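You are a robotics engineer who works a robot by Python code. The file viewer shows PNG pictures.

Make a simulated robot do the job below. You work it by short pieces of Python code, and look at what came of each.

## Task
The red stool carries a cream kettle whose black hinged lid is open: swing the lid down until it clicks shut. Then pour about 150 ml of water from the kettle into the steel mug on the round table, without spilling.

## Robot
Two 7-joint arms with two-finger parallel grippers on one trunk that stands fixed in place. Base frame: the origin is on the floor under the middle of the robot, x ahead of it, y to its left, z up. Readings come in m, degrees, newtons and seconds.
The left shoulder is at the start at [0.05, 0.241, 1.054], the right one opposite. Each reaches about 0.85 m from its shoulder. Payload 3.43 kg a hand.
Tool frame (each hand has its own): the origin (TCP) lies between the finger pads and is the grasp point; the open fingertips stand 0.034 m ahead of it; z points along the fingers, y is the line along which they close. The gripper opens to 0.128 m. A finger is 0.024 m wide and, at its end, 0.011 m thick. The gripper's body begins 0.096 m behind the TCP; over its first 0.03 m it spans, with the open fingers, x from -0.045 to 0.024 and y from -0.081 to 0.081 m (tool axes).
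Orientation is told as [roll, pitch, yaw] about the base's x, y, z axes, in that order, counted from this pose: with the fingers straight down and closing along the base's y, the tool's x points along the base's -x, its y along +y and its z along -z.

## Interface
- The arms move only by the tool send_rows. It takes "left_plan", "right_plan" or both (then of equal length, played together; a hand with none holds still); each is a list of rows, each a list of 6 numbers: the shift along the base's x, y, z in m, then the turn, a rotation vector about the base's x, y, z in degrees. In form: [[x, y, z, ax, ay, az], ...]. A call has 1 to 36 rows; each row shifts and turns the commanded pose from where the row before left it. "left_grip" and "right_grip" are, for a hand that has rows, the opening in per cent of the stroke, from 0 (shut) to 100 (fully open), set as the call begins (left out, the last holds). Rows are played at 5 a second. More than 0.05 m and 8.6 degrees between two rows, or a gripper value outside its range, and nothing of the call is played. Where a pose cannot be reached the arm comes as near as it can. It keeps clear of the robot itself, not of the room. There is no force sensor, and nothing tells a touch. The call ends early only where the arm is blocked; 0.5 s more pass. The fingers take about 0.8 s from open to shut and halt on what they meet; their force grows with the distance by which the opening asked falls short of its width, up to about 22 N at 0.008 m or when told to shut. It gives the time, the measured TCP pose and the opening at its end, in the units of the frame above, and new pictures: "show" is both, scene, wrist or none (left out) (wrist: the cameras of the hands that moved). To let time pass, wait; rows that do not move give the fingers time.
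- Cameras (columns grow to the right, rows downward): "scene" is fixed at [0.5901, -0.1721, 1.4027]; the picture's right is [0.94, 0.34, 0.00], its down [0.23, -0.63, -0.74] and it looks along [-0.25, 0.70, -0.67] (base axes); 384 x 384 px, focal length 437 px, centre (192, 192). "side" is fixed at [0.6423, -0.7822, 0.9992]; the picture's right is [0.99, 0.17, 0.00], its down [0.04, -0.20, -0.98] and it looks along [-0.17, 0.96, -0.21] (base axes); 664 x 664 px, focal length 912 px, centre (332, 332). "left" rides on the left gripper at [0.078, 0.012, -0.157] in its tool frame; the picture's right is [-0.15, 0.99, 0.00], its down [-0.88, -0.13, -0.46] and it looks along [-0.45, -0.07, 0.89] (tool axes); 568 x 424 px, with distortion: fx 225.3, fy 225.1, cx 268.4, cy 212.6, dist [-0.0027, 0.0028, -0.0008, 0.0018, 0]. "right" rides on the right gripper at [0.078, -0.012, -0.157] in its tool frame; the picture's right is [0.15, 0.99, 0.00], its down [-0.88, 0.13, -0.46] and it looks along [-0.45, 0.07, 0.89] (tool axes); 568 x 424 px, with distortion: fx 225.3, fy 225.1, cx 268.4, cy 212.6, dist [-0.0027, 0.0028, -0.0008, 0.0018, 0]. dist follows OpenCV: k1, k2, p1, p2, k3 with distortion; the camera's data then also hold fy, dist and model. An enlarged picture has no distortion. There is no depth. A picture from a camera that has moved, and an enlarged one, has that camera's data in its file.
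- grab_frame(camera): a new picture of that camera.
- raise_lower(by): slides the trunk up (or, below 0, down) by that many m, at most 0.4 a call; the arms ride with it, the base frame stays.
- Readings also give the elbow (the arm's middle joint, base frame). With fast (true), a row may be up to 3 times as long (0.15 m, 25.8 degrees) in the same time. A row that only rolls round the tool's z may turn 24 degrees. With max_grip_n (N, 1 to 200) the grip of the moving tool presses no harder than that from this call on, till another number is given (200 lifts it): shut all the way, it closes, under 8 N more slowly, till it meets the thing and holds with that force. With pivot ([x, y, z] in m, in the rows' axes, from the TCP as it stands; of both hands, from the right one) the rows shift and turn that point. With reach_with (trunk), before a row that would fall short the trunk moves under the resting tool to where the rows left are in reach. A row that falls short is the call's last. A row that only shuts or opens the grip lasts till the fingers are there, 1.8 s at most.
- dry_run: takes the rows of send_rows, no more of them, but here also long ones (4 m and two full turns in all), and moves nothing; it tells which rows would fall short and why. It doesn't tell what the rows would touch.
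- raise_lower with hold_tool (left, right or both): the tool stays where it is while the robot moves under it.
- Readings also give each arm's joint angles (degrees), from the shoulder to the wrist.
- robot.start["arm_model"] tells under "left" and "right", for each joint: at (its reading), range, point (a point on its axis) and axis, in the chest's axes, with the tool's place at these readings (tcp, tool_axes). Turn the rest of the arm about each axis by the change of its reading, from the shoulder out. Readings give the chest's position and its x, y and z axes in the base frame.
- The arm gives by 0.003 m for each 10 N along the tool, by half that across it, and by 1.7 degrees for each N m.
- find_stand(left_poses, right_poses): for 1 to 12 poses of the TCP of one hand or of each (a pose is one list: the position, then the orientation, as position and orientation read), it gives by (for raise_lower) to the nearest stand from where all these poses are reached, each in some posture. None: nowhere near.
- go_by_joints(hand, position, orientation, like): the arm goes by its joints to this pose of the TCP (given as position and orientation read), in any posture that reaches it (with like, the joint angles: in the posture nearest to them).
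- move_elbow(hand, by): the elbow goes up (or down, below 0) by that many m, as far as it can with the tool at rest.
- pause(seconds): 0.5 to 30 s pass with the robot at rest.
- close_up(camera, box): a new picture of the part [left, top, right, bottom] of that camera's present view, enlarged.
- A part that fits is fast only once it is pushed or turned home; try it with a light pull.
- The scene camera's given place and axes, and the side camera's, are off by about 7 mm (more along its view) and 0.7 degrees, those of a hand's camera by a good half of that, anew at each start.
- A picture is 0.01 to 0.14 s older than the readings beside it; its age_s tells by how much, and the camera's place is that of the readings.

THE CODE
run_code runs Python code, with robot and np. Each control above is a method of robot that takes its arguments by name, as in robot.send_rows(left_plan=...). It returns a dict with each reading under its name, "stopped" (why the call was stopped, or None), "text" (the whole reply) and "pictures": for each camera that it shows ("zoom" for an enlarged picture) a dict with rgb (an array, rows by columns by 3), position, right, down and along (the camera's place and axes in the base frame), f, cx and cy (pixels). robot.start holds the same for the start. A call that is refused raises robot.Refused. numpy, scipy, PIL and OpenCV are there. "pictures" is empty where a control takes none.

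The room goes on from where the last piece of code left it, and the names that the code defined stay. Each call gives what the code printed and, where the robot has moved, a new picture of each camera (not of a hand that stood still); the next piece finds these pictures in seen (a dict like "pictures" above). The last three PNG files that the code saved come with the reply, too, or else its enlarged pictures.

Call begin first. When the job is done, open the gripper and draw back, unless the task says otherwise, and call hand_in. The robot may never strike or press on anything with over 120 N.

Request:
begin()

```text
The code runs in /workdir/runs/start0.
time: 0.0
left_position: [0.3357, 0.3637, 0.9424]
left_orientation: [0.0, 0.0, 0.0]
left_finger_gap: 0.1281
left_joint angles: [-3.3, 117.1, 14.0, 120.9, 118.2, -84.4, 33.7]
left_elbow: [0.0792, 0.512, 1.1985]
right_position: [0.3721, 0.009, 0.9491]
right_orientation: [0.0, -0.1, -0.1]
right_finger_gap: 0.128
right_joint angles: [113.5, 12.6, -91.5, 98.6, -66.8, 90.2, -94.2]
right_elbow: [0.3346, -0.2894, 1.1747]
trunk travel left (down, up): [-0.225, 0.176]
chest position: [-0.0005, -0.0004, 1.0533]
chest axes: [[1.0, 0.0, 0.0], [0.0, 1.0, 0.0], [0.0, 0.0, 1.0]]
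at 0 s; pictures: scene, right, left, side
```

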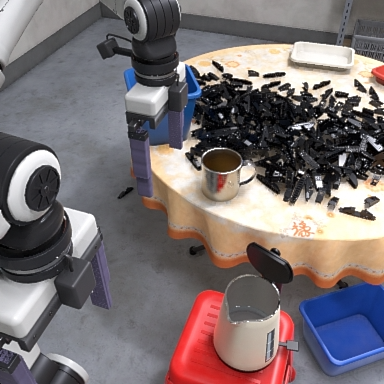

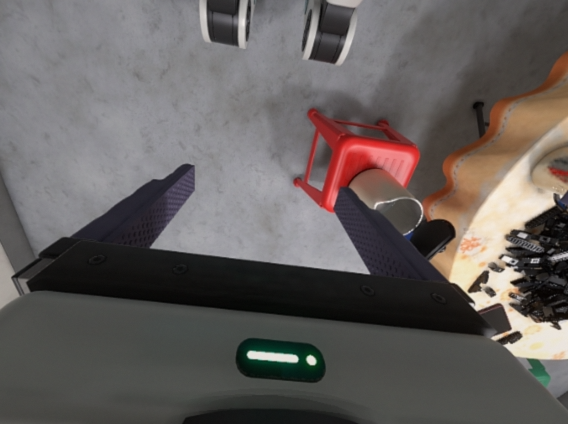

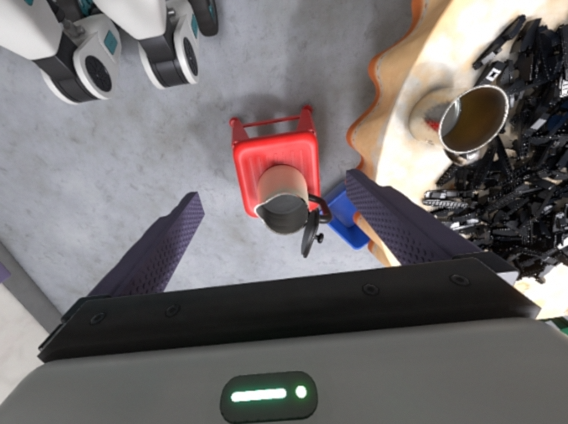

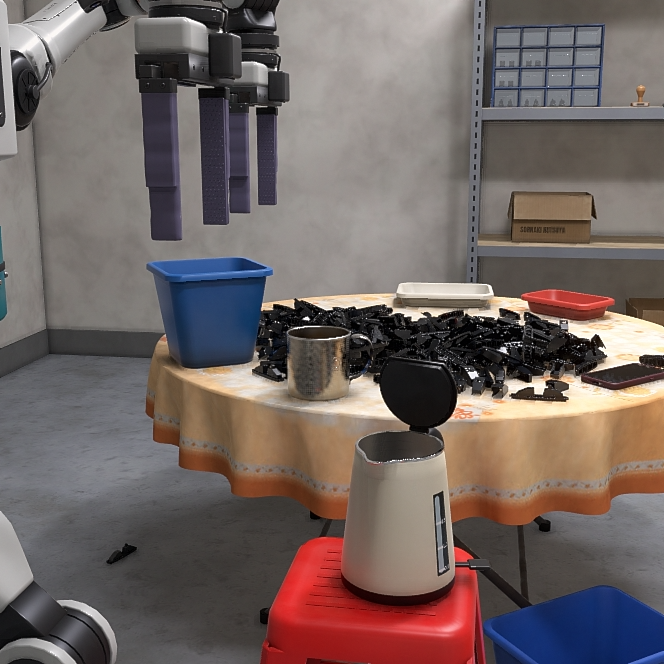

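```python
import numpy as np, cv2
from PIL import Image
print(robot.start.keys())
print(robot.start['arm_model'])
for k,v in robot.start['pictures'].items():
    print(k,{a:(b if a!='rgb' else b.shape) for a,b in v.items()})
S0=robot.start['pictures']
z1=robot.close_up(camera='side',box=[310,330,530,630])
z2=robot.close_up(camera='scene',box=[180,230,320,384])
z3=robot.close_up(camera='left',box=[230,140,350,270])
for i,z in enumerate([z1,z2,z3]):
    p=z['pictures']['zoom']; print({a:(b if a!='rgb' else b.shape) for a,b in p.items()})
```

```text
dict_keys(['stopped', 'text', 'time', 'left_position', 'left_orientation', 'left_finger_gap', 'left_joint angles', 'left_elbow', 'right_position', 'right_orientation', 'right_finger_gap', 'right_joint angles', 'right_elbow', 'trunk travel left (down, up)', 'chest position', 'chest axes', 'pictures', 'arm_model'])
{'left': {'at': [-3.33, 117.05, 13.98, 120.94, 118.24, -84.4, 33.69], 'range': [[-66.0, 170.0], [-23.0, 147.0], [-147.0, 147.0], [2.0, 144.0], [-164.0, 164.0], [-115.0, 115.0], [-172.0, 172.0]], 'point': [[0.05, 0.1767, 0.0], [0.05, 0.2411, 0.0], [0.0525, 0.324, 0.0422], [0.0778, 0.515, 0.1439], [0.1679, 0.4762, 0.144], [0.3368, 0.3636, 0.124], [0.3368, 0.3636, 0.069]], 'axis': [[0.0, -1.0, 0.0], [0.9983, 0.0, -0.0581], [-0.0264, -0.8906, -0.454], [0.1909, 0.4413, -0.8768], [-0.8281, 0.5521, 0.0976], [-0.5547, -0.832, 0.0001], [0.0001, 0.0001, 1.0]], 'slides': [False, False, False, False, False, False, False], 'tcp': [0.3368, 0.3635, -0.112], 'tool_axes': [[-1.0, 0.0001, 0.0001], [0.0001, 1.0, -0.0001], [-0.0001, -0.0001, -1.0]]}, 'right': {'at': [113.5, 12.63, -91.45, 98.56, -66.84, 90.17, -94.2], 'range': [[-66.0, 170.0], [-23.0, 147.0], [-147.0, 147.0], [2.0, 144.0], [-164.0, 164.0], [-115.0, 115.0], [-172.0, 172.0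]], 'point': [[0.05, -0.1768, 0.0], [0.05, -0.2412, 0.0], [0.1332, -0.2615, 0.0362], [0.3316, -0.2894, 0.1219], [0.3572, -0.1951, 0.1303], [0.3725, 0.0083, 0.1314], [0.3725, 0.0084, 0.0764]], 'axis': [[0.0, -1.0, 0.0], [0.3987, 0.0, -0.9171], [0.8949, -0.2187, 0.3891], [-0.3935, 0.0248, 0.919], [0.075, 0.9972, 0.0053], [-0.9972, 0.075, -0.0011], [0.0012, 0.0022, -1.0]], 'slides': [False, False, False, False, False, False, False], 'tcp': [0.3728, 0.0088, -0.1046], 'tool_axes': [[-1.0, 0.0017, -0.0012], [0.0017, 1.0, 0.0022], [0.0012, 0.0022, -1.0]]}}
scene {'position': array([ 0.5901, -0.1721,  1.4027]), 'right': array([0.9402, 0.3407, 0.    ]), 'down': array([ 0.2287, -0.631 , -0.7413]), 'along': array([-0.2525,  0.697 , -0.6712]), 'f': 437.0, 'cx': 192.0, 'cy': 192.0, 'age_s': 0.021, 'rgb': (384, 384, 3)}
right {'position': array([ 0.2936, -0.0022,  1.1048]), 'right': array([-0.1449,  0.9895,  0.0019]), 'down': array([0.8803, 0.128 , 0.4568]), 'along': array([ 0.4517,  0.0679, -0.8896]), 'f': 225.3, 'cx': 268.4, 'cy': 212.6, 'fy': 225.1, 'dist': array([-0.0027,  0.0028, -0.0008,  0.0018,  0.    ]), 'model': 'radial', 'age_s': 0.037, 'rgb': (424, 568, 3)}
left {'position': array([0.2584, 0.3742, 1.0973]), 'right': array([ 0.1462,  0.9892, -0.0011]), 'down': array([ 0.8809, -0.1296,  0.4551]), 'along': array([ 0.4501, -0.0675, -0.8904]), 'f': 225.3, 'cx': 268.4, 'cy': 212.6, 'fy': 225.1, 'dist': array([-0.0027,  0.0028, -0.0008,  0.0018,  0.    ]), 'model': 'radial', 'age_s': 0.023, 'rgb': (424, 568, 3)}
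side {'position': array([ 0.6423, -0.7822,  0.9992]), 'right': array([0.9852, 0.1714, 0.    ]), 'down': array([ 0.0356, -0.2047, -0.9782]), 'along': array([-0.1676,  0.9637, -0.2077]), 'f': 912.2, 'cx': 332.0, 'cy': 332.0, 'age_s': 0.023, 'rgb': (664, 664, 3)}
{'position': array([ 0.6423, -0.7822,  0.9992]), 'right': array([0.9852, 0.1714, 0.    ]), 'down': array([ 0.0356, -0.2047, -0.9782]), 'along': array([-0.1676,  0.9637, -0.2077]), 'f': 2018.9, 'cx': 137.2, 'cy': 4.4, 'age_s': 0.023, 'rgb': (664, 664, 3)}
{'position': array([ 0.5901, -0.1721,  1.4027]), 'right': array([0.9402, 0.3407, 0.    ]), 'down': array([ 0.2287, -0.631 , -0.7413]), 'along': array([-0.2525,  0.697 , -0.6712]), 'f': 1089.7, 'cx': 47.4, 'cy': -94.8, 'age_s': 0.021, 'rgb': (384, 384, 3)}
{'position': array([0.2584, 0.3742, 1.0973]), 'right': array([ 0.1462,  0.9892, -0.0011]), 'down': array([ 0.8809, -0.1296,  0.4551]), 'along': array([ 0.4501, -0.0675, -0.8904]), 'f': 729.2, 'cx': 214.3, 'cy': 235.0, 'age_s': 0.023, 'rgb': (421, 568, 3)}
at 0 s; pictures: 002_zoom.png, 003_zoom.png, 004_zoom.png
```

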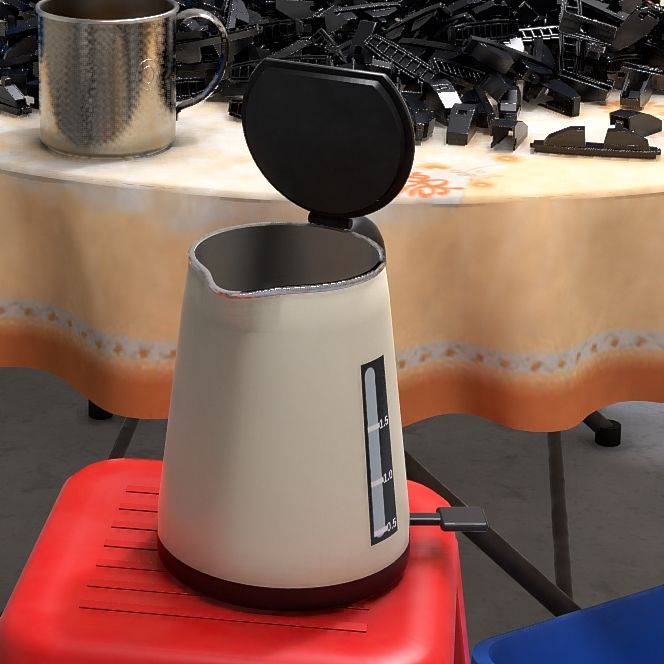

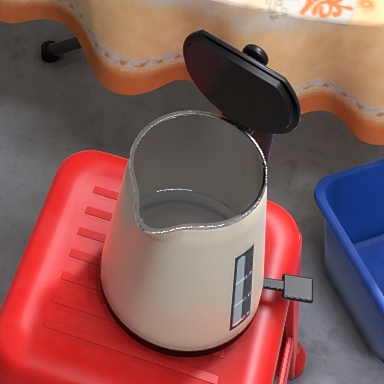

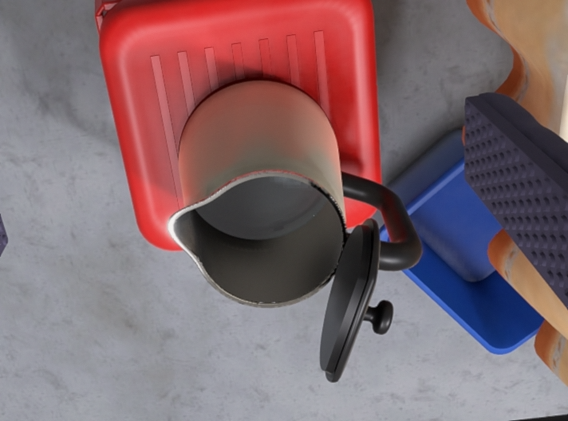

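```python
from scipy.spatial.transform import Rotation as Rot
from scipy.optimize import least_squares
def ray(c,u,v):
    x=(u-c['cx'])/c['f']; y=(v-c['cy'])/c.get('fy',c['f'])
    if 'dist' in c:
        K=np.array([[c['f'],0,c['cx']],[0,c['fy'],c['cy']],[0,0,1]])
        x,y=cv2.undistortPoints(np.array([[[u,v]]],float),K,np.array(c['dist'],float))[0,0]
    d=np.array(c['along'])+x*np.array(c['right'])+y*np.array(c['down'])
    return np.array(c['position']),d/np.linalg.norm(d)
def proj(c,P):
    P=np.atleast_2d(P)-c['position']
    z=P@c['along']; x=P@c['right']/z; y=P@c['down']/z
    if 'dist' in c:
        k1,k2,p1,p2,k3=c['dist']; r2=x*x+y*y; s=1+k1*r2+k2*r2*r2
        x,y=x*s+2*p1*x*y+p2*(r2+2*x*x), y*s+p1*(r2+2*y*y)+2*p2*x*y
    return np.c_[c['cx']+c['f']*x,c['cy']+c.get('fy',c['f'])*y]
def tri(*obs):
    A=np.zeros((3,3));b=np.zeros(3);rs=[]
    for c,u,v in obs:
        o,d=ray(c,u,v);M=np.eye(3)-np.outer(d,d);A+=M;b+=M@o;rs.append((o,M))
    P=np.linalg.solve(A,b)
    return P.round(4),[round(float(np.linalg.norm(M@(P-o))),4) for o,M in rs]
def onz(c,u,v,z):
    o,d=ray(c,u,v);return (o+d*(z-o[2])/d[2]).round(4)
Z1,Z2,Z3=[z['pictures']['zoom'] for z in (z1,z2,z3)]
print('spout',tri((Z1,219,293),(Z2,139,229),(Z3,170,223)))
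print('knob',tri((Z2,256,54),(Z3,385,317)))
print('hinge',tri((Z1,331,220),(Z2,240,123),(Z3,349,243)))
print('lid top',tri((Z1,325,67),(Z2,240,58),(Z3,354,300)))
print('switch',tri((Z1,463,516),(Z2,298,287)))
print('mug rim c',tri((S0['side'],319,332),(S0['scene'],222,160),(S0['left'],474,119)))
z4=robot.close_up(camera='side',box=[270,305,390,425])
z5=robot.close_up(camera='scene',box=[185,135,265,215])
z6=robot.close_up(camera='left',box=[400,60,530,180])
Z4,Z5,Z6=[z['pictures']['zoom'] for z in (z4,z5,z6)]
```

```text
spout (array([0.497 , 0.3079, 0.599 ]), [0.004, 0.0048, 0.0037])
knob (array([0.5492, 0.4509, 0.6852]), [0.0046, 0.0046])
hinge (array([0.5471, 0.4444, 0.5956]), [0.0076, 0.0052, 0.0124])
lid top (array([0.5388, 0.4328, 0.6956]), [0.0117, 0.0044, 0.0155])
switch (array([0.6396, 0.4138, 0.419 ]), [0.0032, 0.0032])
mug rim c (array([0.3502, 0.7294, 0.6718]), [0.0064, 0.0045, 0.0073])
at 0 s; pictures: 005_zoom.png, 006_zoom.png, 007_zoom.png
```

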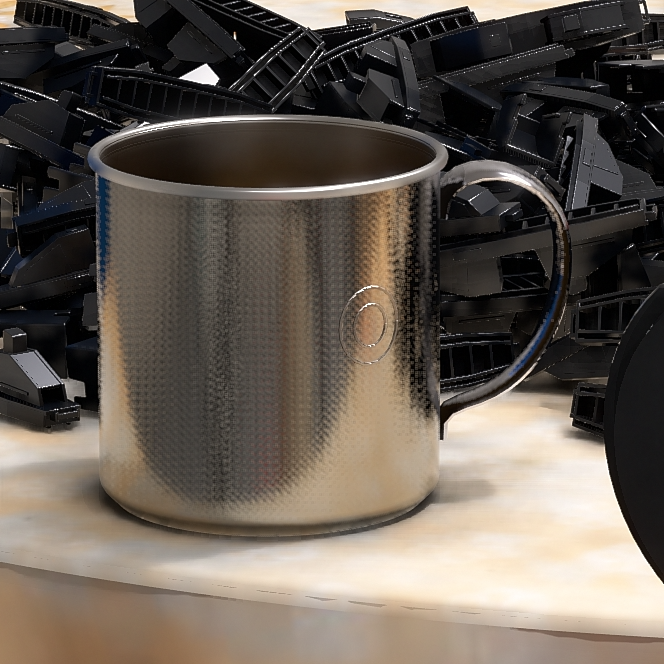

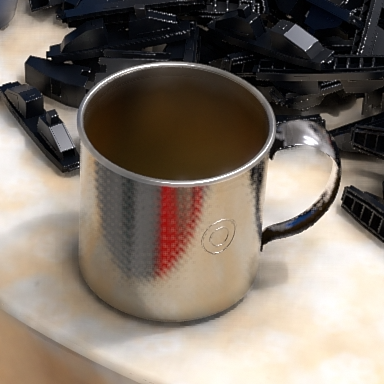

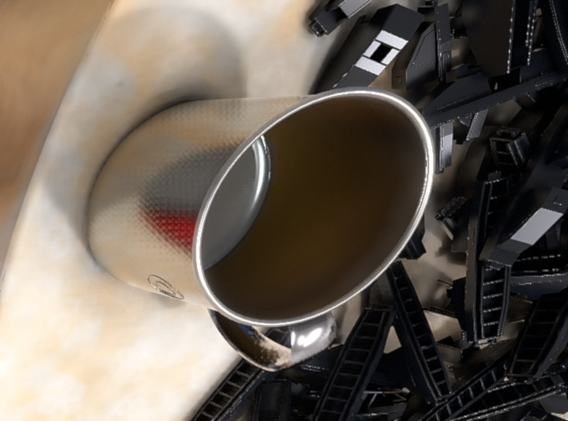

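```python
R0=np.diag([-1.,1,-1])
def Rof(o): return Rot.from_euler('xyz',o,degrees=True).as_matrix()@R0
def oof(R): return Rot.from_matrix(R@R0).as_euler('xyz',degrees=True)
st=dict(robot.start)
def upd(r):
    for k,v in r.items():
        if k not in('pictures','text'): st[k]=v
    return r
def pose(h='left'): return np.array(st[h+'_position'],float),Rof(st[h+'_orientation'])
def rows_between(p0,Ra,p1,Rb,step=0.03,ang=6,n=None):
    d=np.array(p1,float)-p0; rv=Rot.from_matrix(Rb@Ra.T).as_rotvec(degrees=True)
    if n is None: n=max(1,int(np.ceil(max(np.linalg.norm(d)/step,np.linalg.norm(rv)/ang))))
    return [list(map(float,np.r_[d/n,rv/n]))]*n
def rep(h='left'):
    print('t',st['time'],h,np.round(st[h+'_position'],4),st[h+'_orientation'],'gap',st[h+'_finger_gap'],'q',st[h+'_joint angles'],'elb',st[h+'_elbow'],'chest',st['chest position'],'stopped',st['stopped'])
def move(p,R=None,h='left',step=0.03,ang=6,dry=False,n=None,**kw):
    p0,Ra=pose(h)
    if R is None:R=Ra
    rows=rows_between(p0,Ra,p,R,step,ang,n)
    if dry:
        r=robot.dry_run(**{h+'_plan':rows[:36]});print(r['text']);return r
    for i in range(0,len(rows),36):
        r=upd(robot.send_rows(**{h+'_plan':rows[i:i+36]},**kw))
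        if r['stopped']:break
    rep(h);return r
AM=robot.start['arm_model']
def fk(q,h='left',chest=None):
    m=AM[h];T=np.eye(4);pts=[]
    for a,at,p,ax in zip(q,m['at'],m['point'],m['axis']):
        p=np.array(p);ax=np.array(ax)/np.linalg.norm(ax)
        pts.append((T@np.r_[p,1])[:3])
        R=Rot.from_rotvec(ax*np.radians(a-at)).as_matrix();M=np.eye(4);M[:3,:3]=R;M[:3,3]=p-R@p;T=T@M
    c=np.array(st['chest position'] if chest is None else chest)
    return (T@np.r_[m['tcp'],1])[:3]+c, T[:3,:3]@np.array(m['tool_axes']).T, np.array(pts)+c
print(fk(st['left_joint angles']))
# table edge & bin
for uv in [(140,190),(165,207),(200,221),(250,233),(300,239),(350,240),(383,238)]:
    print('edge',onz(S0['scene'],*uv,0.56))
print('mug bottom',tri((Z4,269,500),(Z5,172,262)))
print('bin corner',tri((S0['side'],271,268),(S0['scene'],200,93)))
r=move([0.33,0.47,0.76],Rof([0,-45,0]),dry=True)
```

```text
(array([0.33668131, 0.36339732, 0.94174533]), array([[-9.99998906e-01, -4.10287633e-04,  1.42784467e-03],
       [-4.08574492e-04,  9.99999198e-01,  1.20689388e-03],
       [-1.42832870e-03,  1.20631918e-03, -9.99998262e-01]]), array([[0.0495    , 0.1763    , 1.0533    ],
       [0.0495    , 0.2407    , 1.0533    ],
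       [0.05198207, 0.32356308, 1.09557351],
       [0.07723706, 0.51447004, 1.19745921],
       [0.16735252, 0.47570624, 1.19763393],
       [0.3363207 , 0.36318888, 1.17774499],
       [0.33640473, 0.36326076, 1.1227451 ]]))
edge [0.129  0.6599 0.56  ]
edge [0.2239 0.6194 0.56  ]
edge [0.3326 0.6015 0.56  ]
edge [0.4692 0.6049 0.56  ]
edge [0.5951 0.6284 0.56  ]
edge [0.7161 0.6686 0.56  ]
edge [0.7954 0.7046 0.56  ]
mug bottom (array([0.3492, 0.7476, 0.5541]), [0.0029, 0.0029])
bin corner (array([0.2244, 0.9157, 0.7555]), [0.0033, 0.0033])
every row is in reach
at 0 s; pictures: scene, side
```

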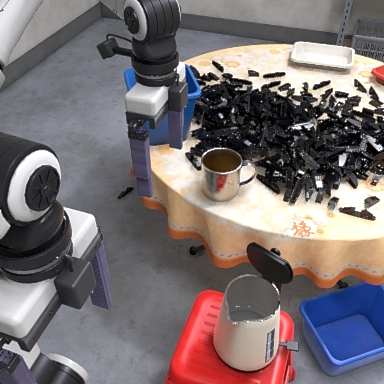

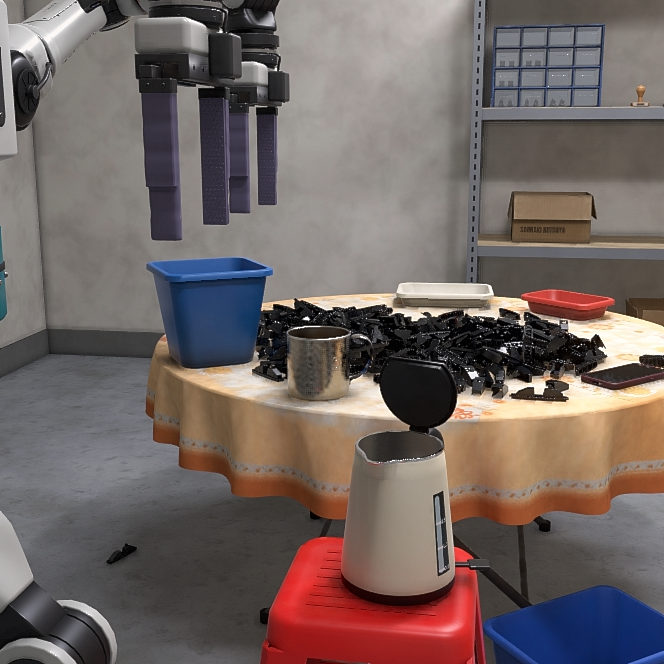

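```python
V={}
V['l0']=S0['left']
r=move([0.33,0.47,0.76],Rof([0,-45,0]))
V['l1']=robot.grab_frame(camera='left')['pictures']['left']
c=V['l1'];uv=proj(c,[0.53,0.41,0.54])[0];print(uv)
def zoom(cam,P,half,c=None):
    if c is None:c=robot.grab_frame(camera=cam)['pictures'][cam]
    u,v=proj(c,P)[0];H,W=c['rgb'].shape[:2]
    hw=half*W/H
    b=[max(0,u-hw),max(0,v-half),min(W,u+hw),min(H,v+half)]
    return robot.close_up(camera=cam,box=[int(round(x)) for x in b])['pictures']['zoom']
V['l1z']=zoom('left',[0.53,0.41,0.55],85)
```

```text
t 2.1 left [0.3325 0.4702 0.7608] [-0.2, -45.3, 0.0] gap 0.1281 q [64.0, 118.7, -104.4, 131.7, 23.4, -15.5, 60.6] elb [-0.0702, 0.5239, 1.1053] chest [0.0001, -0.0005, 1.0534] stopped None
[236.79333697 137.48421541]
at 2 s; pictures: scene, left, side, 013_zoom.png
```

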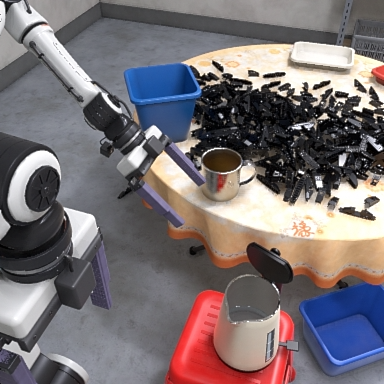

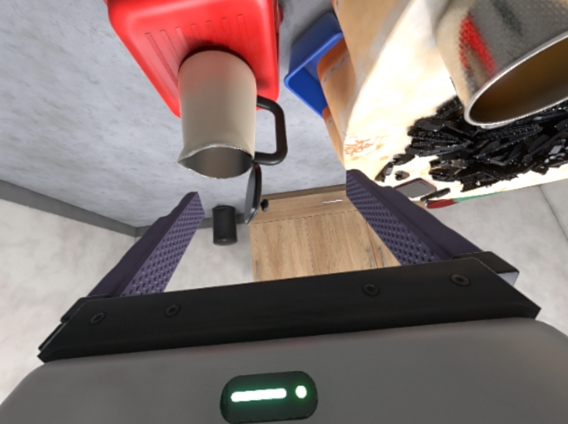

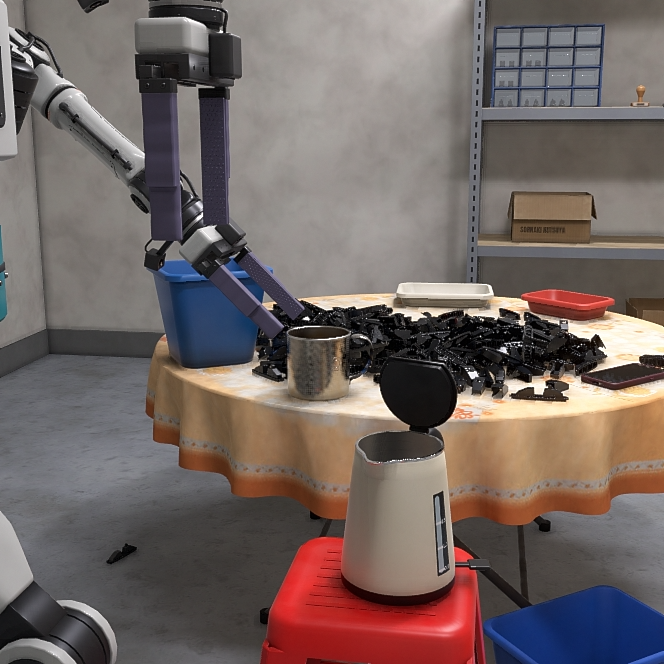

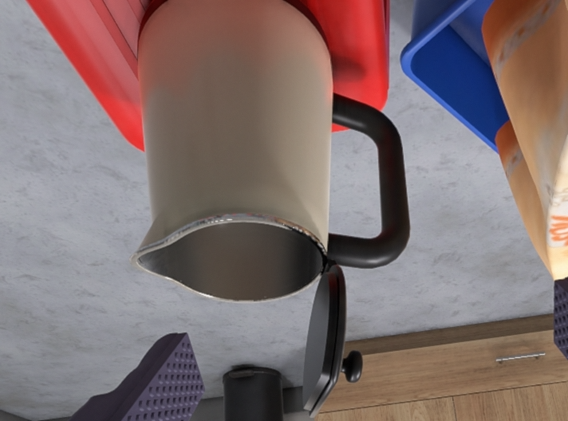

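```python
PO={'l0':(np.array(robot.start['left_position']),Rof(robot.start['left_orientation'])),'l1':pose()}
r=move([0.40,0.42,0.85],Rof([0,-20,0]))
r=move([0.57,0.36,0.80],Rof([0,0,-20]))
V['l2']=robot.grab_frame(camera='left')['pictures']['left'];PO['l2']=pose()
V['l2z']=zoom('left',[0.53,0.41,0.58],80)
```

```text
t 3.6 left [0.3985 0.4205 0.8475] [0.2, -19.4, -0.2] gap 0.1281 q [33.1, 96.8, -33.0, 123.4, 84.7, -70.4, 31.4] elb [0.051, 0.5526, 1.083] chest [-0.0004, -0.0004, 1.0534] stopped None
t 5.6 left [0.5692 0.3601 0.8023] [0.1, -0.2, -20.0] gap 0.1281 q [65.9, 38.7, -46.5, 66.4, 60.6, -105.9, -3.7] elb [0.2855, 0.4239, 0.9628] chest [0.0, -0.0004, 1.0534] stopped None
at 6 s; pictures: scene, left, side, 019_zoom.png
```

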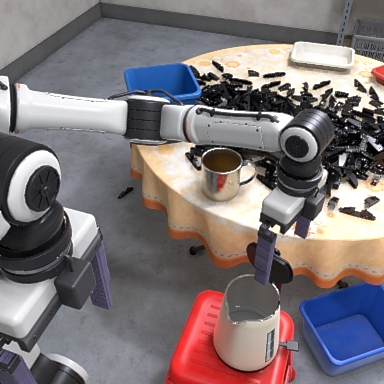

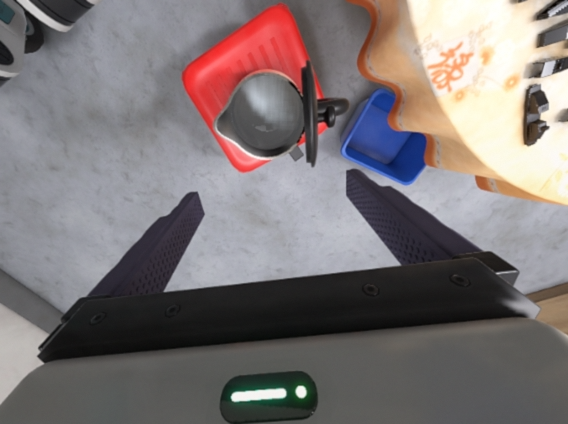

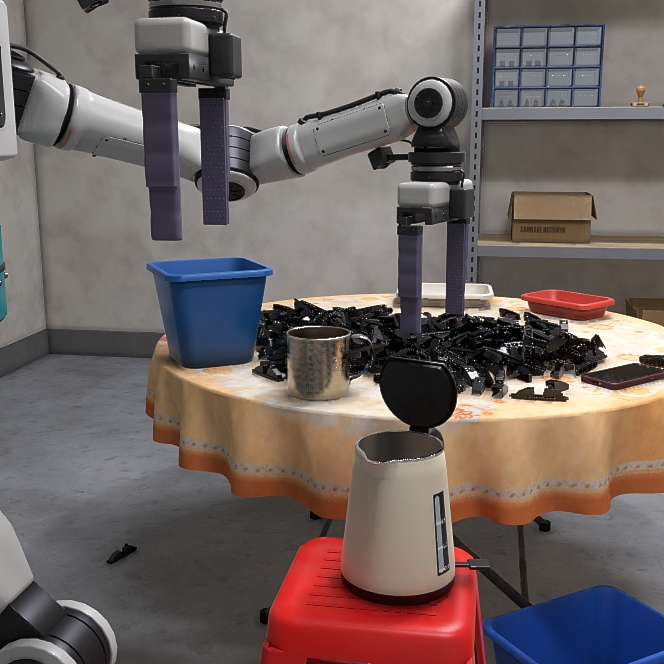

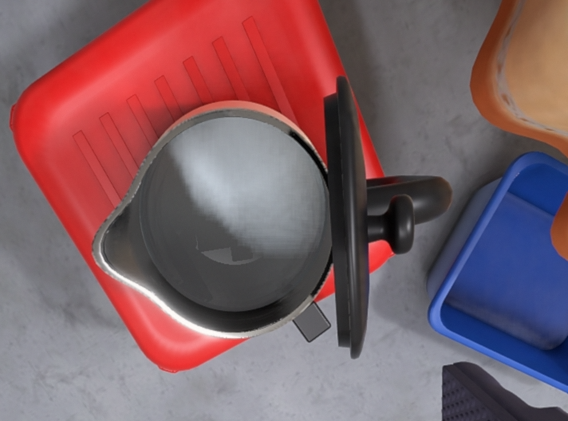

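```python
r=move([0.57,0.36,0.83],Rof([0,0,-20]))
r=upd(robot.raise_lower(by=-0.08,hold_tool='left'));rep()
r=move([0.55,0.56,0.80],Rof([-20,-10,-20]))
V['l3']=robot.grab_frame(camera='left')['pictures']['left'];PO['l3']=pose()
V['l3z']=zoom('left',[0.54,0.43,0.57],80)
r=move([0.41,0.69,0.81],Rof([0,0,10]))
V['l4']=robot.grab_frame(camera='left')['pictures']['left'];PO['l4']=pose()
V['l4z']=zoom('left',[0.35,0.735,0.65],70)
```

```text
t 6.3 left [0.5707 0.36   0.8265] [0.0, -0.2, -19.8] gap 0.1281 q [68.9, 38.2, -46.0, 65.4, 61.0, -109.0, -4.0] elb [0.2918, 0.423, 0.9739] chest [0.0, -0.0002, 1.0533] stopped None
t 8.1 left [0.5708 0.3596 0.8276] [0.0, -0.1, -19.8] gap 0.1281 q [80.1, 37.9, -50.0, 62.5, 65.6, -115.2, -3.5] elb [0.3038, 0.4209, 0.9425] chest [0.0006, -0.001, 0.975] stopped None
t 9.9 left [0.5533 0.521  0.8051] [-16.3, -8.0, -20.1] gap 0.1281 q [94.6, 38.4, -64.1, 7.1, 78.5, -104.7, -50.5] elb [0.3052, 0.4234, 1.003] chest [0.0006, 0.0002, 0.9734] stopped None
t 12.1 left [0.4092 0.6895 0.8104] [0.0, 0.0, 10.0] gap 0.1281 q [84.8, 71.6, -61.4, 45.2, 71.6, -105.3, -19.4] elb [0.1657, 0.5302, 0.9738] chest [-0.0002, 0.0003, 0.9748] stopped None
at 12 s; pictures: scene, right, left, side, 026_zoom.png, 030_zoom.png
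```

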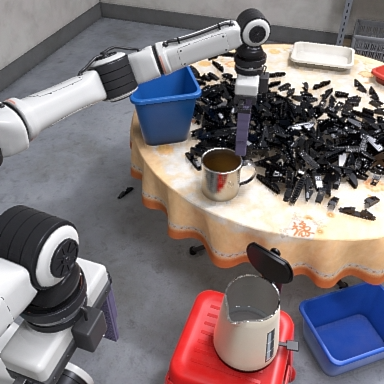

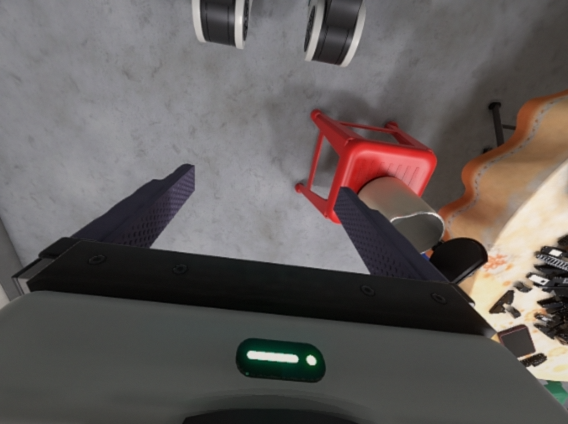

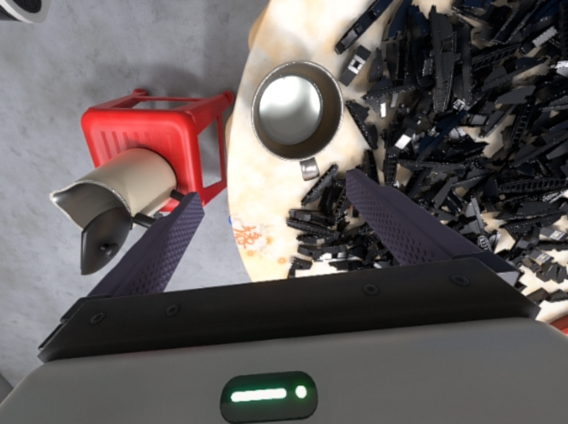

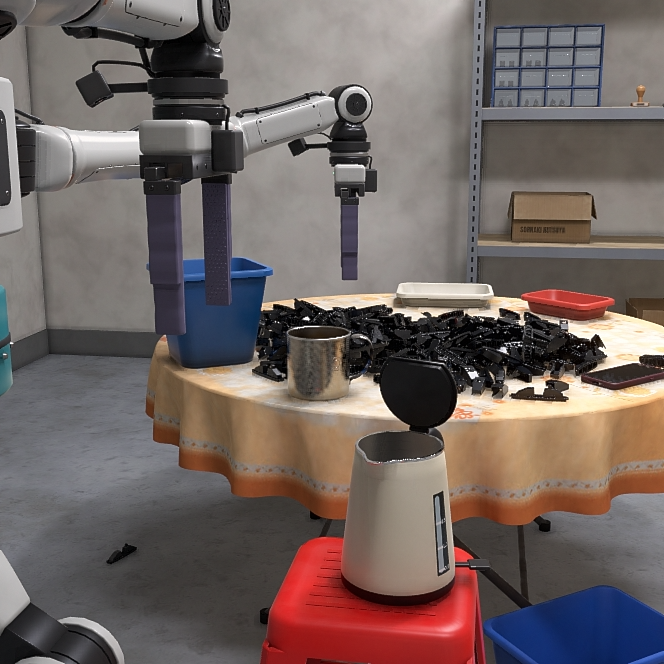

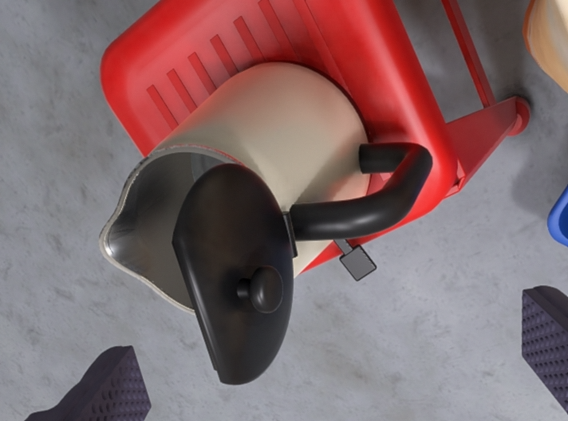

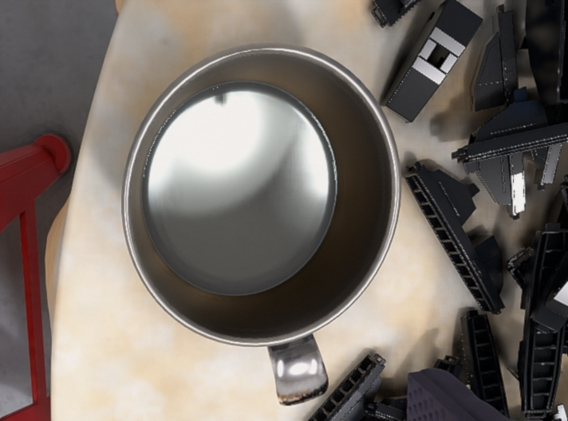

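```python
sift=cv2.SIFT_create(contrastThreshold=0.015)
def feats(c,wrist=False):
    g=cv2.cvtColor(np.ascontiguousarray(c['rgb']).astype(np.uint8),cv2.COLOR_RGB2GRAY)
    g=cv2.resize(g,None,fx=2,fy=2,interpolation=cv2.INTER_CUBIC)
    m=np.full(g.shape,255,np.uint8)
    if wrist:
        cv2.fillPoly(m,[2*np.array([[0,424],[30,340],[70,285],[150,215],[195,183],[212,205],[170,288],[395,258],[340,190],[345,160],[420,200],[525,262],[568,320],[568,424]])],0)
    k,d=sift.detectAndCompute(g,m)
    return (np.array([p.pt for p in k])+0.5)/2,d
F={k:feats(v,not k.endswith('z')) for k,v in V.items()}
names=list(V);M=[]
bf=cv2.BFMatcher()
for i,a in enumerate(names):
    for b in names[i+1:]:
        if a[:2]==b[:2]:continue
        n=0
        for m1,m2 in bf.knnMatch(F[a][1],F[b][1],k=2):
            if m1.distance<0.75*m2.distance:
                ua,ub=F[a][0][m1.queryIdx],F[b][0][m1.trainIdx]
                P,e=tri((V[a],*ua),(V[b],*ub))
                if max(e)<0.008 and -0.05<P[2]<0.72 and np.linalg.norm(P)<2: M.append((a,ua,b,ub,P));n+=1
        if n:print(a,b,n,end='; ')
print(len(M))
print(np.sort([m[4][2] for m in M]).round(3)[::max(1,len(M)//40)])
```

```text
l0 l1 5; l0 l1z 1; l0 l2 25; l0 l2z 3; l0 l3 21; l0 l3z 6; l0 l4 13; l0 l4z 2; l1 l2 20; l1 l2z 1; l1 l3 12; l1 l4 8; l1z l2 10; l1z l2z 5; l1z l3 4; l1z l3z 5; l1z l4 1; l2 l3 75; l2 l3z 7; l2 l4 35; l2z l3 4; l2z l3z 20; l3 l4 49; l3z l4 9; 341
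[-0.036 -0.024 -0.021 -0.018 -0.017 -0.015 -0.014 -0.012 -0.012 -0.01
 -0.007 -0.004 -0.001 -0.     0.001  0.004  0.006  0.09   0.328  0.408
  0.442  0.553  0.558  0.558  0.558  0.558  0.559  0.559  0.56   0.56
  0.561  0.562  0.562  0.562  0.563  0.563  0.564  0.565  0.566  0.566
  0.596  0.616  0.675]
at 12 s; pictures: none, as the robot has not moved
```

```python
CAL={k:np.zeros(6) for k in('left','right','scene','side')}
def corr(c,x):
    A=np.c_[c['right'],c['down'],c['along']]
    U,_,Vt=np.linalg.svd(A);A=U@Vt
    B=A@Rot.from_rotvec(x[:3]).as_matrix()
    d=dict(c);d['right'],d['down'],d['along']=B.T;d['position']=np.array(c['position'])+A@x[3:];return d
V.update(Z1=Z1,Z2=Z2,l0z=Z3,Z4=Z4,Z5=Z5,l0m=Z6,sc=S0['scene'],sd=S0['side'])
def camof(k): return {'Z1':'side','Z4':'side','sd':'side','Z2':'scene','Z5':'scene','sc':'scene'}.get(k,'left' if k[0]=='l' else 'right')
MAN={'spout':[('Z1',219,294),('Z2',139,230),('l0z',169,225),('l1z',133,260),('l2z',93,251),('l3z',100,243)],
'switch':[('Z1',463,512),('Z2',298,287),('l2z',313,322),('l3z',359,263)],
'knob':[('l0z',384,317),('l1z',353,366),('l2z',402,224),('l3z',265,290),('Z2',256,56)],
'mugrim':[('Z4',268,155),('Z5',177,123),('l0m',314,206),('l4z',262,195)]}
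tracks=[[(a,*ua),(b,*ub)] for a,ua,b,ub,P in M]
def nrm(c,u,v):
    o,d=ray(c,u,v);A=np.c_[c['right'],c['down'],c['along']];return np.linalg.solve(A,d)
TN=[[(k,nrm(V[k],u,v)) for k,u,v in t] for t in tracks]
MN={n:[(k,nrm(V[k],u,v)) for k,u,v in t] for n,t in MAN.items()}
def trn(t,C):
    A=np.zeros((3,3));b=np.zeros(3);rs=[]
    for k,n in t:
        o,B=C[k];d=B@n;d/=np.linalg.norm(d);Mx=np.eye(3)-np.outer(d,d);A+=Mx;b+=Mx@o;rs.append((o,Mx))
    P=np.linalg.solve(A,b)
    return P,np.concatenate([Mx@(P-o)/np.linalg.norm(P-o) for o,Mx in rs])
def cams(x):
    X={'left':x[:6],'scene':x[6:12],'side':x[12:18]}
    C={}
    for k,c in V.items():
        d=corr(c,X[camof(k)]);C[k]=(d['position'],np.c_[d['right'],d['down'],d['along']])
    return C
def res(x):
    C=cams(x);r=[trn(t,C)[1]/0.002 for t in TN]
    r+=[trn(t,C)[1]/(0.002 if n!='mugrim' else 0.006) for n,t in MN.items()]
    r.append(x/np.array([.005]*3+[.003]*3+([.009]*3+[.006]*3)*2))
    return np.concatenate(r)
s=least_squares(res,np.zeros(18),loss='soft_l1',x_scale=0.005)
x=s.x;print(np.degrees(x.reshape(3,6)[:,:3]).round(2),x.reshape(3,6)[:,3:].round(4),s.cost,np.sum(res(np.zeros(18))**2)/2)
CAL['left'],CAL['scene'],CAL['side']=x[:6],x[6:12],x[12:]
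C=cams(x)
for n,t in MN.items():
    P,e=trn(t,C);print(n,P.round(4),np.linalg.norm(e.reshape(-1,3),axis=1).round(4))
zs=np.array([trn(t,C)[0][2] for t in TN]);print(np.median(zs[zs<0.05]),np.median(zs[(zs>0.55)&(zs<0.57)]))
p,R=PO['l2'];c=corr(V['l2'],CAL['left'])
print(proj(c,[p+R@np.array([a,b,0.034]) for b in(-0.064,0.064) for a in(0.012,-0.012)]))
print(proj(V['l2'],[p+R@np.array([a,b,0.034]) for b in(-0.064,0.064) for a in(0.012,-0.012)]))
```

```text
[[-0.17  0.32 -0.02]
 [-0.49 -0.4  -0.25]
 [-0.26 -0.45  0.07]] [[-0.0043 -0.0081  0.0063]
 [-0.0016  0.0042  0.0024]
 [-0.0004  0.0005 -0.0012]] 442.8168906329246 1112.8408520827684
spout [0.4923 0.3045 0.5905] [0.0011 0.0019 0.0039 0.0092 0.0036 0.0043]
switch [0.6322 0.3984 0.4203] [0.0006 0.0008 0.0016 0.0021]
knob [0.5465 0.4474 0.6716] [0.0025 0.0004 0.0027 0.0044 0.0012]
mugrim [0.3414 0.7201 0.6632] [0.0019 0.001  0.003  0.0061]
-0.013283834134244854 0.5563634347210324
[[200.14501196 199.17890252]
 [207.48652101 222.81023444]
 [349.12942123 178.74487036]
 [348.56943281 204.49904824]]
[[198.79580524 191.31493781]
 [206.02145069 214.65023913]
 [342.82583236 171.02448861]
 [342.72080269 196.46800675]]
at 12 s; pictures: none, as the robot has not moved
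```

```python
FT=robot.close_up(camera='left',box=[170,140,380,260])['pictures']['zoom']
p,R=pose()
print(proj(FT,[p+R@np.array([a,b,0.034]) for b in(-0.064,0.064) for a in(0.012,-0.012)]))
e=np.array([np.linalg.norm(trn(t,C)[1]) for t in TN]);print(np.percentile(e,[10,25,50,75,90]))
import collections
D=collections.defaultdict(list)
for t,ee in zip(TN,e): D[(t[0][0],t[1][0])].append((ee,trn(t,C)[0][2]))
for k,v in D.items():
    v=np.array(v);print(k,len(v),np.median(v[:,0]).round(4),np.median(v[v[:,1]<0.05,1]).round(3) if (v[:,1]<0.05).any() else None, np.median(v[(v[:,1]>0.54)&(v[:,1]<0.575),1]).round(3) if ((v[:,1]>0.54)&(v[:,1]<0.575)).any() else None)
for k in PO:
    p,R=PO[k];print(k,(R.T@(V[k]['position']-p)).round(4),(R.T@V[k]['along']).round(4),V[k]['age_s'])
```

```text
[[ 75.33936527 189.01568975]
 [ 94.83458909 251.16574863]
 [457.6987008  134.69909306]
 [458.11513625 202.18899569]]
[0.00029305 0.00074    0.00148262 0.00232377 0.00609436]
('l0', 'l1') 5 0.002 0.007 0.556
('l0', 'l1z') 1 0.0027 0.008 None
('l0', 'l2') 25 0.001 -0.012 None
('l0', 'l2z') 3 0.0012 -0.006 None
('l0', 'l3') 21 0.0013 -0.016 None
('l0', 'l3z') 6 0.0014 -0.016 None
('l0', 'l4') 13 0.0003 -0.007 None
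('l0', 'l4z') 2 0.0013 None 0.575
('l1', 'l2') 20 0.0018 0.001 0.558
('l1', 'l2z') 1 0.0181 None None
('l1', 'l3') 12 0.0011 0.001 0.558
('l1', 'l4') 8 0.0019 0.02 0.558
('l1z', 'l2') 10 0.0012 0.002 0.558
('l1z', 'l2z') 5 0.0187 None None
('l1z', 'l3') 4 0.0071 0.005 0.557
('l1z', 'l3z') 5 0.0062 None 0.554
('l1z', 'l4') 1 0.0053 None None
('l2', 'l3') 75 0.002 -0.017 0.555
('l2', 'l3z') 7 0.0004 -0.02 None
('l2', 'l4') 35 0.0008 -0.012 0.556
('l2z', 'l3') 4 0.0011 -0.01 None
('l2z', 'l3z') 20 0.0009 -0.014 0.562
('l3', 'l4') 49 0.0016 -0.036 0.556
('l3z', 'l4') 9 0.0008 -0.024 None
l0 [ 0.0773  0.0105 -0.1549] [-0.4501 -0.0675  0.8904] 0.023
l1 [ 0.0774  0.0114 -0.1574] [-0.4509 -0.067   0.89  ] 0.021
l2 [ 0.0776  0.0091 -0.1549] [-0.4523 -0.0669  0.8894] 0.019
l3 [ 0.0778  0.0118 -0.1566] [-0.4522 -0.0671  0.8894] 0.04
l4 [ 0.0789  0.0112 -0.1579] [-0.451  -0.0659  0.8901] 0.025
at 12 s; pictures: 032_zoom.png
```

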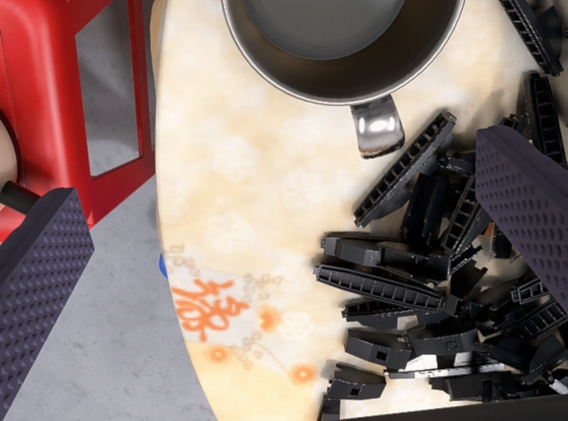

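```python
keep=[t for t,ee in zip(TN,e) if ee<0.005]
rng=np.random.default_rng(0)
if len(keep)>200: keep=[keep[i] for i in rng.choice(len(keep),200,replace=False)]
isfloor=[trn(t,C)[0][2]<0.04 for t in keep]
views=['l0','l1','l2','l3','l4']
def cams2(x):
    X={'left':x[:6],'scene':x[6:12],'side':x[12:18]};C={}
    for k,c in V.items():
        xx=X[camof(k)].copy()
        if k[:2] in views: i=views.index(k[:2]);xx=xx+x[19+6*i:25+6*i]
        d=corr(c,xx);C[k]=(d['position'],np.c_[d['right'],d['down'],d['along']])
    return C
FTt=dict(FT);al=np.array([-0.451,-0.067,0.890]);rt=np.array([-0.146,0.989,0]);rt-=al*(rt@al)/(al@al)
FTt.update(position=np.array([0.0778,0.0116,-0.1570]),right=rt/np.linalg.norm(rt),along=al/np.linalg.norm(al));FTt['down']=np.cross(FTt['along'],FTt['right'])
obsFT=np.array([[75,188],[94,250],[476,130],[476,195]])
def res2(x):
    C=cams2(x);r=[]
    for t,fl in zip(keep,isfloor):
        P,ee=trn(t,C);r.append(ee/0.001)
        if fl:r.append([P[2]/0.015])
    r+=[trn(t,C)[1]/(0.002 if n!='mugrim' else 0.006) for n,t in MN.items()]
    g=0.064+x[18]
    r.append(((proj(corr(FTt,x[:6]),[[a,b,0.034] for b in(-g,g) for a in(0.012,-0.012)])-obsFT)/2).ravel())
    r.append(x/np.array([.005]*3+[.003]*3+([.009]*3+[.006]*3)*2+[0.003]+([.002]*3+[.001]*3)*5))
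    return np.concatenate(r)
s=least_squares(res2,np.zeros(49),loss='soft_l1',x_scale=0.005,max_nfev=15)
x=s.x;print(np.degrees(x[:18].reshape(3,6)[:,:3]).round(2),x[:18].reshape(3,6)[:,3:].round(4),x[18],s.cost)
print(np.degrees(x[19:].reshape(5,6)[:,:3]).round(2),x[19:].reshape(5,6)[:,3:].round(4))
CAL['left'],CAL['scene'],CAL['side']=x[:6],x[6:12],x[12:18]
C=cams2(x)
for n,t in MN.items():
    P,ee=trn(t,C);print(n,P.round(4),np.linalg.norm(ee.reshape(-1,3),axis=1).round(4))
zs=np.array([trn(t,C)[0][2] for t in keep]);print(np.median(zs[zs<0.05]),np.median(zs[(zs>0.55)&(zs<0.57)]))
VC={}
for k,c in V.items():
    d=dict(c);d['position']=C[k][0];d['right'],d['down'],d['along']=C[k][1].T;VC[k]=d
```

```text
[[ 0.07 -0.01  0.02]
 [-0.4  -0.24 -0.04]
 [-0.11 -0.35  0.08]] [[-0.0031  0.0004  0.0019]
 [-0.0001  0.0038  0.0002]
 [ 0.0001 -0.0002 -0.0003]] 0.0021384484793302598 95.41482665609547
[[-0.08  0.07  0.03]
 [ 0.01 -0.04 -0.07]
 [ 0.08 -0.01  0.01]
 [-0.02 -0.07 -0.  ]
 [ 0.06  0.06 -0.01]] [[-0.0003 -0.0008 -0.0008]
 [ 0.0002 -0.0005  0.0024]
 [ 0.0009  0.0005 -0.0001]
 [-0.0012 -0.0003 -0.0001]
 [ 0.0002  0.0001  0.    ]]
spout [0.495  0.302  0.5962] [0.001  0.0006 0.0046 0.0062 0.0019 0.0047]
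switch [0.6345 0.3958 0.4267] [0.0005 0.0002 0.0007 0.0011]
knob [0.5504 0.4454 0.6772] [0.0016 0.002  0.0018 0.0035 0.0009]
mugrim [0.3457 0.7205 0.6678] [0.0015 0.0017 0.0025 0.0061]
-0.00015004935389245665 0.5615732017291459
at 12 s; pictures: none, as the robot has not moved
```

```python
def circ(c,r,n=240):
    t=np.linspace(0,2*np.pi,n);return np.c_[c[0]+r*np.cos(t),c[1]+r*np.sin(t),np.full(n,c[2])]
def fitcirc(obs,x0,VV=None):
    VV=VV or VC
    def f(x):
        r=[]
        for k,pts in obs.items():
            uv=proj(VV[k],circ(x[:3],x[3],2000));dist=np.linalg.norm(VV[k]['position']-x[:3])
            for p in pts:r.append(np.min(np.linalg.norm(uv-p,axis=1))/VV[k]['f']*dist*1000)
        return np.array(r)
    s=least_squares(f,x0,x_scale=0.01,diff_step=1e-4);return s.x.round(4),s.fun.round(1)
print('mug rim outer',fitcirc({'Z4':[(88,160),(448,155),(270,114),(270,198)],'Z5':[(77,118),(277,125),(177,61),(177,187)],'l0m':[(193,255),(436,155),(355,87),(262,326)],'l4z':[(122,205),(401,185),(268,43),(255,346)]},[0.346,0.72,0.668,0.055]))
print('mug bottom outer',fitcirc({'Z4':[(100,485),(270,537),(438,480),(150,522),(400,517)],'Z5':[(80,270),(175,323),(120,308),(240,302)],'l0m':[(87,225),(100,168),(105,268)]},[0.346,0.72,0.56,0.055]))
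print('kettle rim outer',fitcirc({'Z1':[(386,255),(290,222),(189,252),(330,287)],'Z2':[(128,165),(195,110),(268,178),(225,226)],'l0z':[(270,171),(270,307),(346,232),(225,296)],'l1z':[(240,214),(245,302),(300,228),(300,293)],'l2z':[(235,108),(235,338),(170,127),(300,315),(300,130)]},[0.52,0.38,0.6,0.06]))
print('kettle base',fitcirc({'Z1':[(157,545),(285,611),(410,560),(200,592),(370,598)],'Z2':[(102,285),(185,357),(135,338),(235,340)],'l0z':[(255,80),(185,130),(320,105)],'l3z':[(280,61),(345,92),(367,140)]},[0.52,0.38,0.39,0.075]))
```

```text
mug rim outer (array([0.3481, 0.7196, 0.6691, 0.056 ]), array([0.1, 0.3, 1.7, 0.7, 1.1, 1.4, 0.8, 1.6, 0.2, 1. , 0.3, 0.5, 0.2,
       0.3, 1.4, 0.7]))
mug bottom outer (array([0.347 , 0.7214, 0.5621, 0.0539]), array([0.6, 0.4, 0.3, 0.5, 0.2, 0.7, 0.7, 1.1, 0. , 0.2, 0.7, 0.3]))
kettle rim outer (array([0.5246, 0.3767, 0.5959, 0.06  ]), array([0.1, 0.4, 1.2, 0.7, 0.5, 0.9, 0.8, 0.7, 0.1, 1. , 2.7, 0.2, 1.1,
       0. , 0.4, 1. , 0.6, 0.2, 1.3, 0.6, 0.9]))
kettle base (array([0.5248, 0.376 , 0.4034, 0.0771]), array([1.4, 0.8, 2.1, 0. , 1.4, 0.8, 0.5, 2.3, 0.7, 0.5, 0.7, 1.6, 0.9,
       0.5, 2.7]))
at 12 s; pictures: none, as the robot has not moved
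```

```python
KC=np.array([0.5247,0.3765,0.0])
print('spout dir',np.degrees(np.arctan2(0.302-KC[1],0.495-KC[0])),'knob dir',np.degrees(np.arctan2(0.4454-KC[1],0.5504-KC[0])))
for k,uv in [('l2z',(440,197)),('l3z',(385,210))]:
    for z in (0.57,0.585):
        P=onz(VC[k],*uv,z);print(k,z,P,np.degrees(np.arctan2(P[1]-KC[1],P[0]-KC[0])))
a=np.radians(69);HD=np.array([np.cos(a),np.sin(a),0]);HN=np.array([np.sin(a),-np.cos(a),0])
def onpl(c,u,v,P0=KC,n=HN):
    o,d=ray(c,u,v);P=o+d*((P0-o)@n)/(d@n);return round(float((P-KC)@HD),4),round(float(P[2]),4)
for n,uv in dict(top_in=(331,235),top_out=(331,266),topmid_in=(365,239),topmid_out=(365,268),corner_out=(400,255),v_in=(382,215),v_out=(409,215),v_in2=(379,160),v_out2=(403,160),bot_in=(336,121),bot_out=(336,94),bc_out=(390,120),spout=(133,260),hinge=(329,263),knob=(353,366),knobtop=(362,366),lidtop=(320,402),bodyR=(333,80),bodyL=(139,75)).items():
    print(n,onpl(VC['l1z'],*uv))
for n,uv in dict(top=(350,217),top2=(300,222),corner=(400,198),bot=(365,158),botc=(420,160)).items():
    print('l3z',n,onpl(VC['l3z'],*uv))
for n,uv in dict(top=(385,255),corner=(410,250),bot=(350,188),botc=(388,200),hinge=(349,243)).items():
    print('l0z',n,onpl(VC['l0z'],*uv))
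print('lid corners',tri((VC['Z1'],265,59),(VC['Z2'],203,31),(VC['l3z'],174,240),(VC['l2z'],341,76)),tri((VC['Z1'],384,74),(VC['Z2'],285,82),(VC['l3z'],219,372),(VC['l2z'],356,358)))
for k in ['l2z','Z2','l0z']:
    im=cv2.resize(np.ascontiguousarray(VC[k]['rgb']),None,fx=2,fy=2,interpolation=cv2.INTER_CUBIC)
    im=(255*(im/255.)**0.7).astype(np.uint8)
    for z,col in [(0.42,(255,0,0)),(0.45,(0,255,0)),(0.48,(0,0,255))]:
        r=0.075-(z-0.41)/(0.596-0.41)*0.018
        for p in proj(VC[k],circ([KC[0],KC[1],z],r,60)):cv2.circle(im,tuple((2*p).astype(int)),1,col,-1)
    Image.fromarray(im).save(f'o_{k}.png')
```

```text
spout dir -111.73507960221555 knob dir 69.54426560815894
l2z 0.57 [0.5673 0.4915 0.57  ] 69.67361786988667
l2z 0.585 [0.5647 0.4876 0.585 ] 70.19929748517251
l3z 0.57 [0.5664 0.4864 0.57  ] 69.22145909498165
l3z 0.585 [0.5628 0.4911 0.585 ] 71.61005963562295
top_in (0.0667, 0.5659)
top_out (0.0643, 0.5937)
topmid_in (0.0943, 0.5677)
topmid_out (0.0915, 0.5941)
corner_out (0.1223, 0.5807)
v_in (0.1114, 0.5438)
v_out (0.1353, 0.5419)
v_in2 (0.1153, 0.4884)
v_out2 (0.1374, 0.4859)
bot_in (0.0809, 0.4518)
bot_out (0.0836, 0.422)
bc_out (0.1307, 0.4436)
spout (-0.0776, 0.596)
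hinge (0.0629, 0.5911)
knob (0.0736, 0.6761)
knobtop (0.0804, 0.6761)
lidtop (0.0469, 0.7029)
bodyR (0.0823, 0.4065)
bodyL (-0.077, 0.4291)
l3z top (0.0959, 0.5762)
l3z top2 (0.0625, 0.5778)
l3z corner (0.1236, 0.5472)
l3z bot (0.0772, 0.4337)
l3z botc (0.1259, 0.4588)
l0z top (0.0963, 0.5766)
l0z corner (0.1225, 0.5575)
l0z bot (0.0897, 0.4433)
l0z botc (0.1261, 0.4541)
l0z hinge (0.0673, 0.5677)
lid corners (array([0.5006, 0.4367, 0.7035]), [0.0034, 0.0042, 0.0045, 0.011]) (array([0.5799, 0.405 , 0.7029]), [0.0007, 0.0007, 0.0061, 0.0067])
at 12 s; pictures: o_l2z.png, o_Z2.png, o_l0z.png
```

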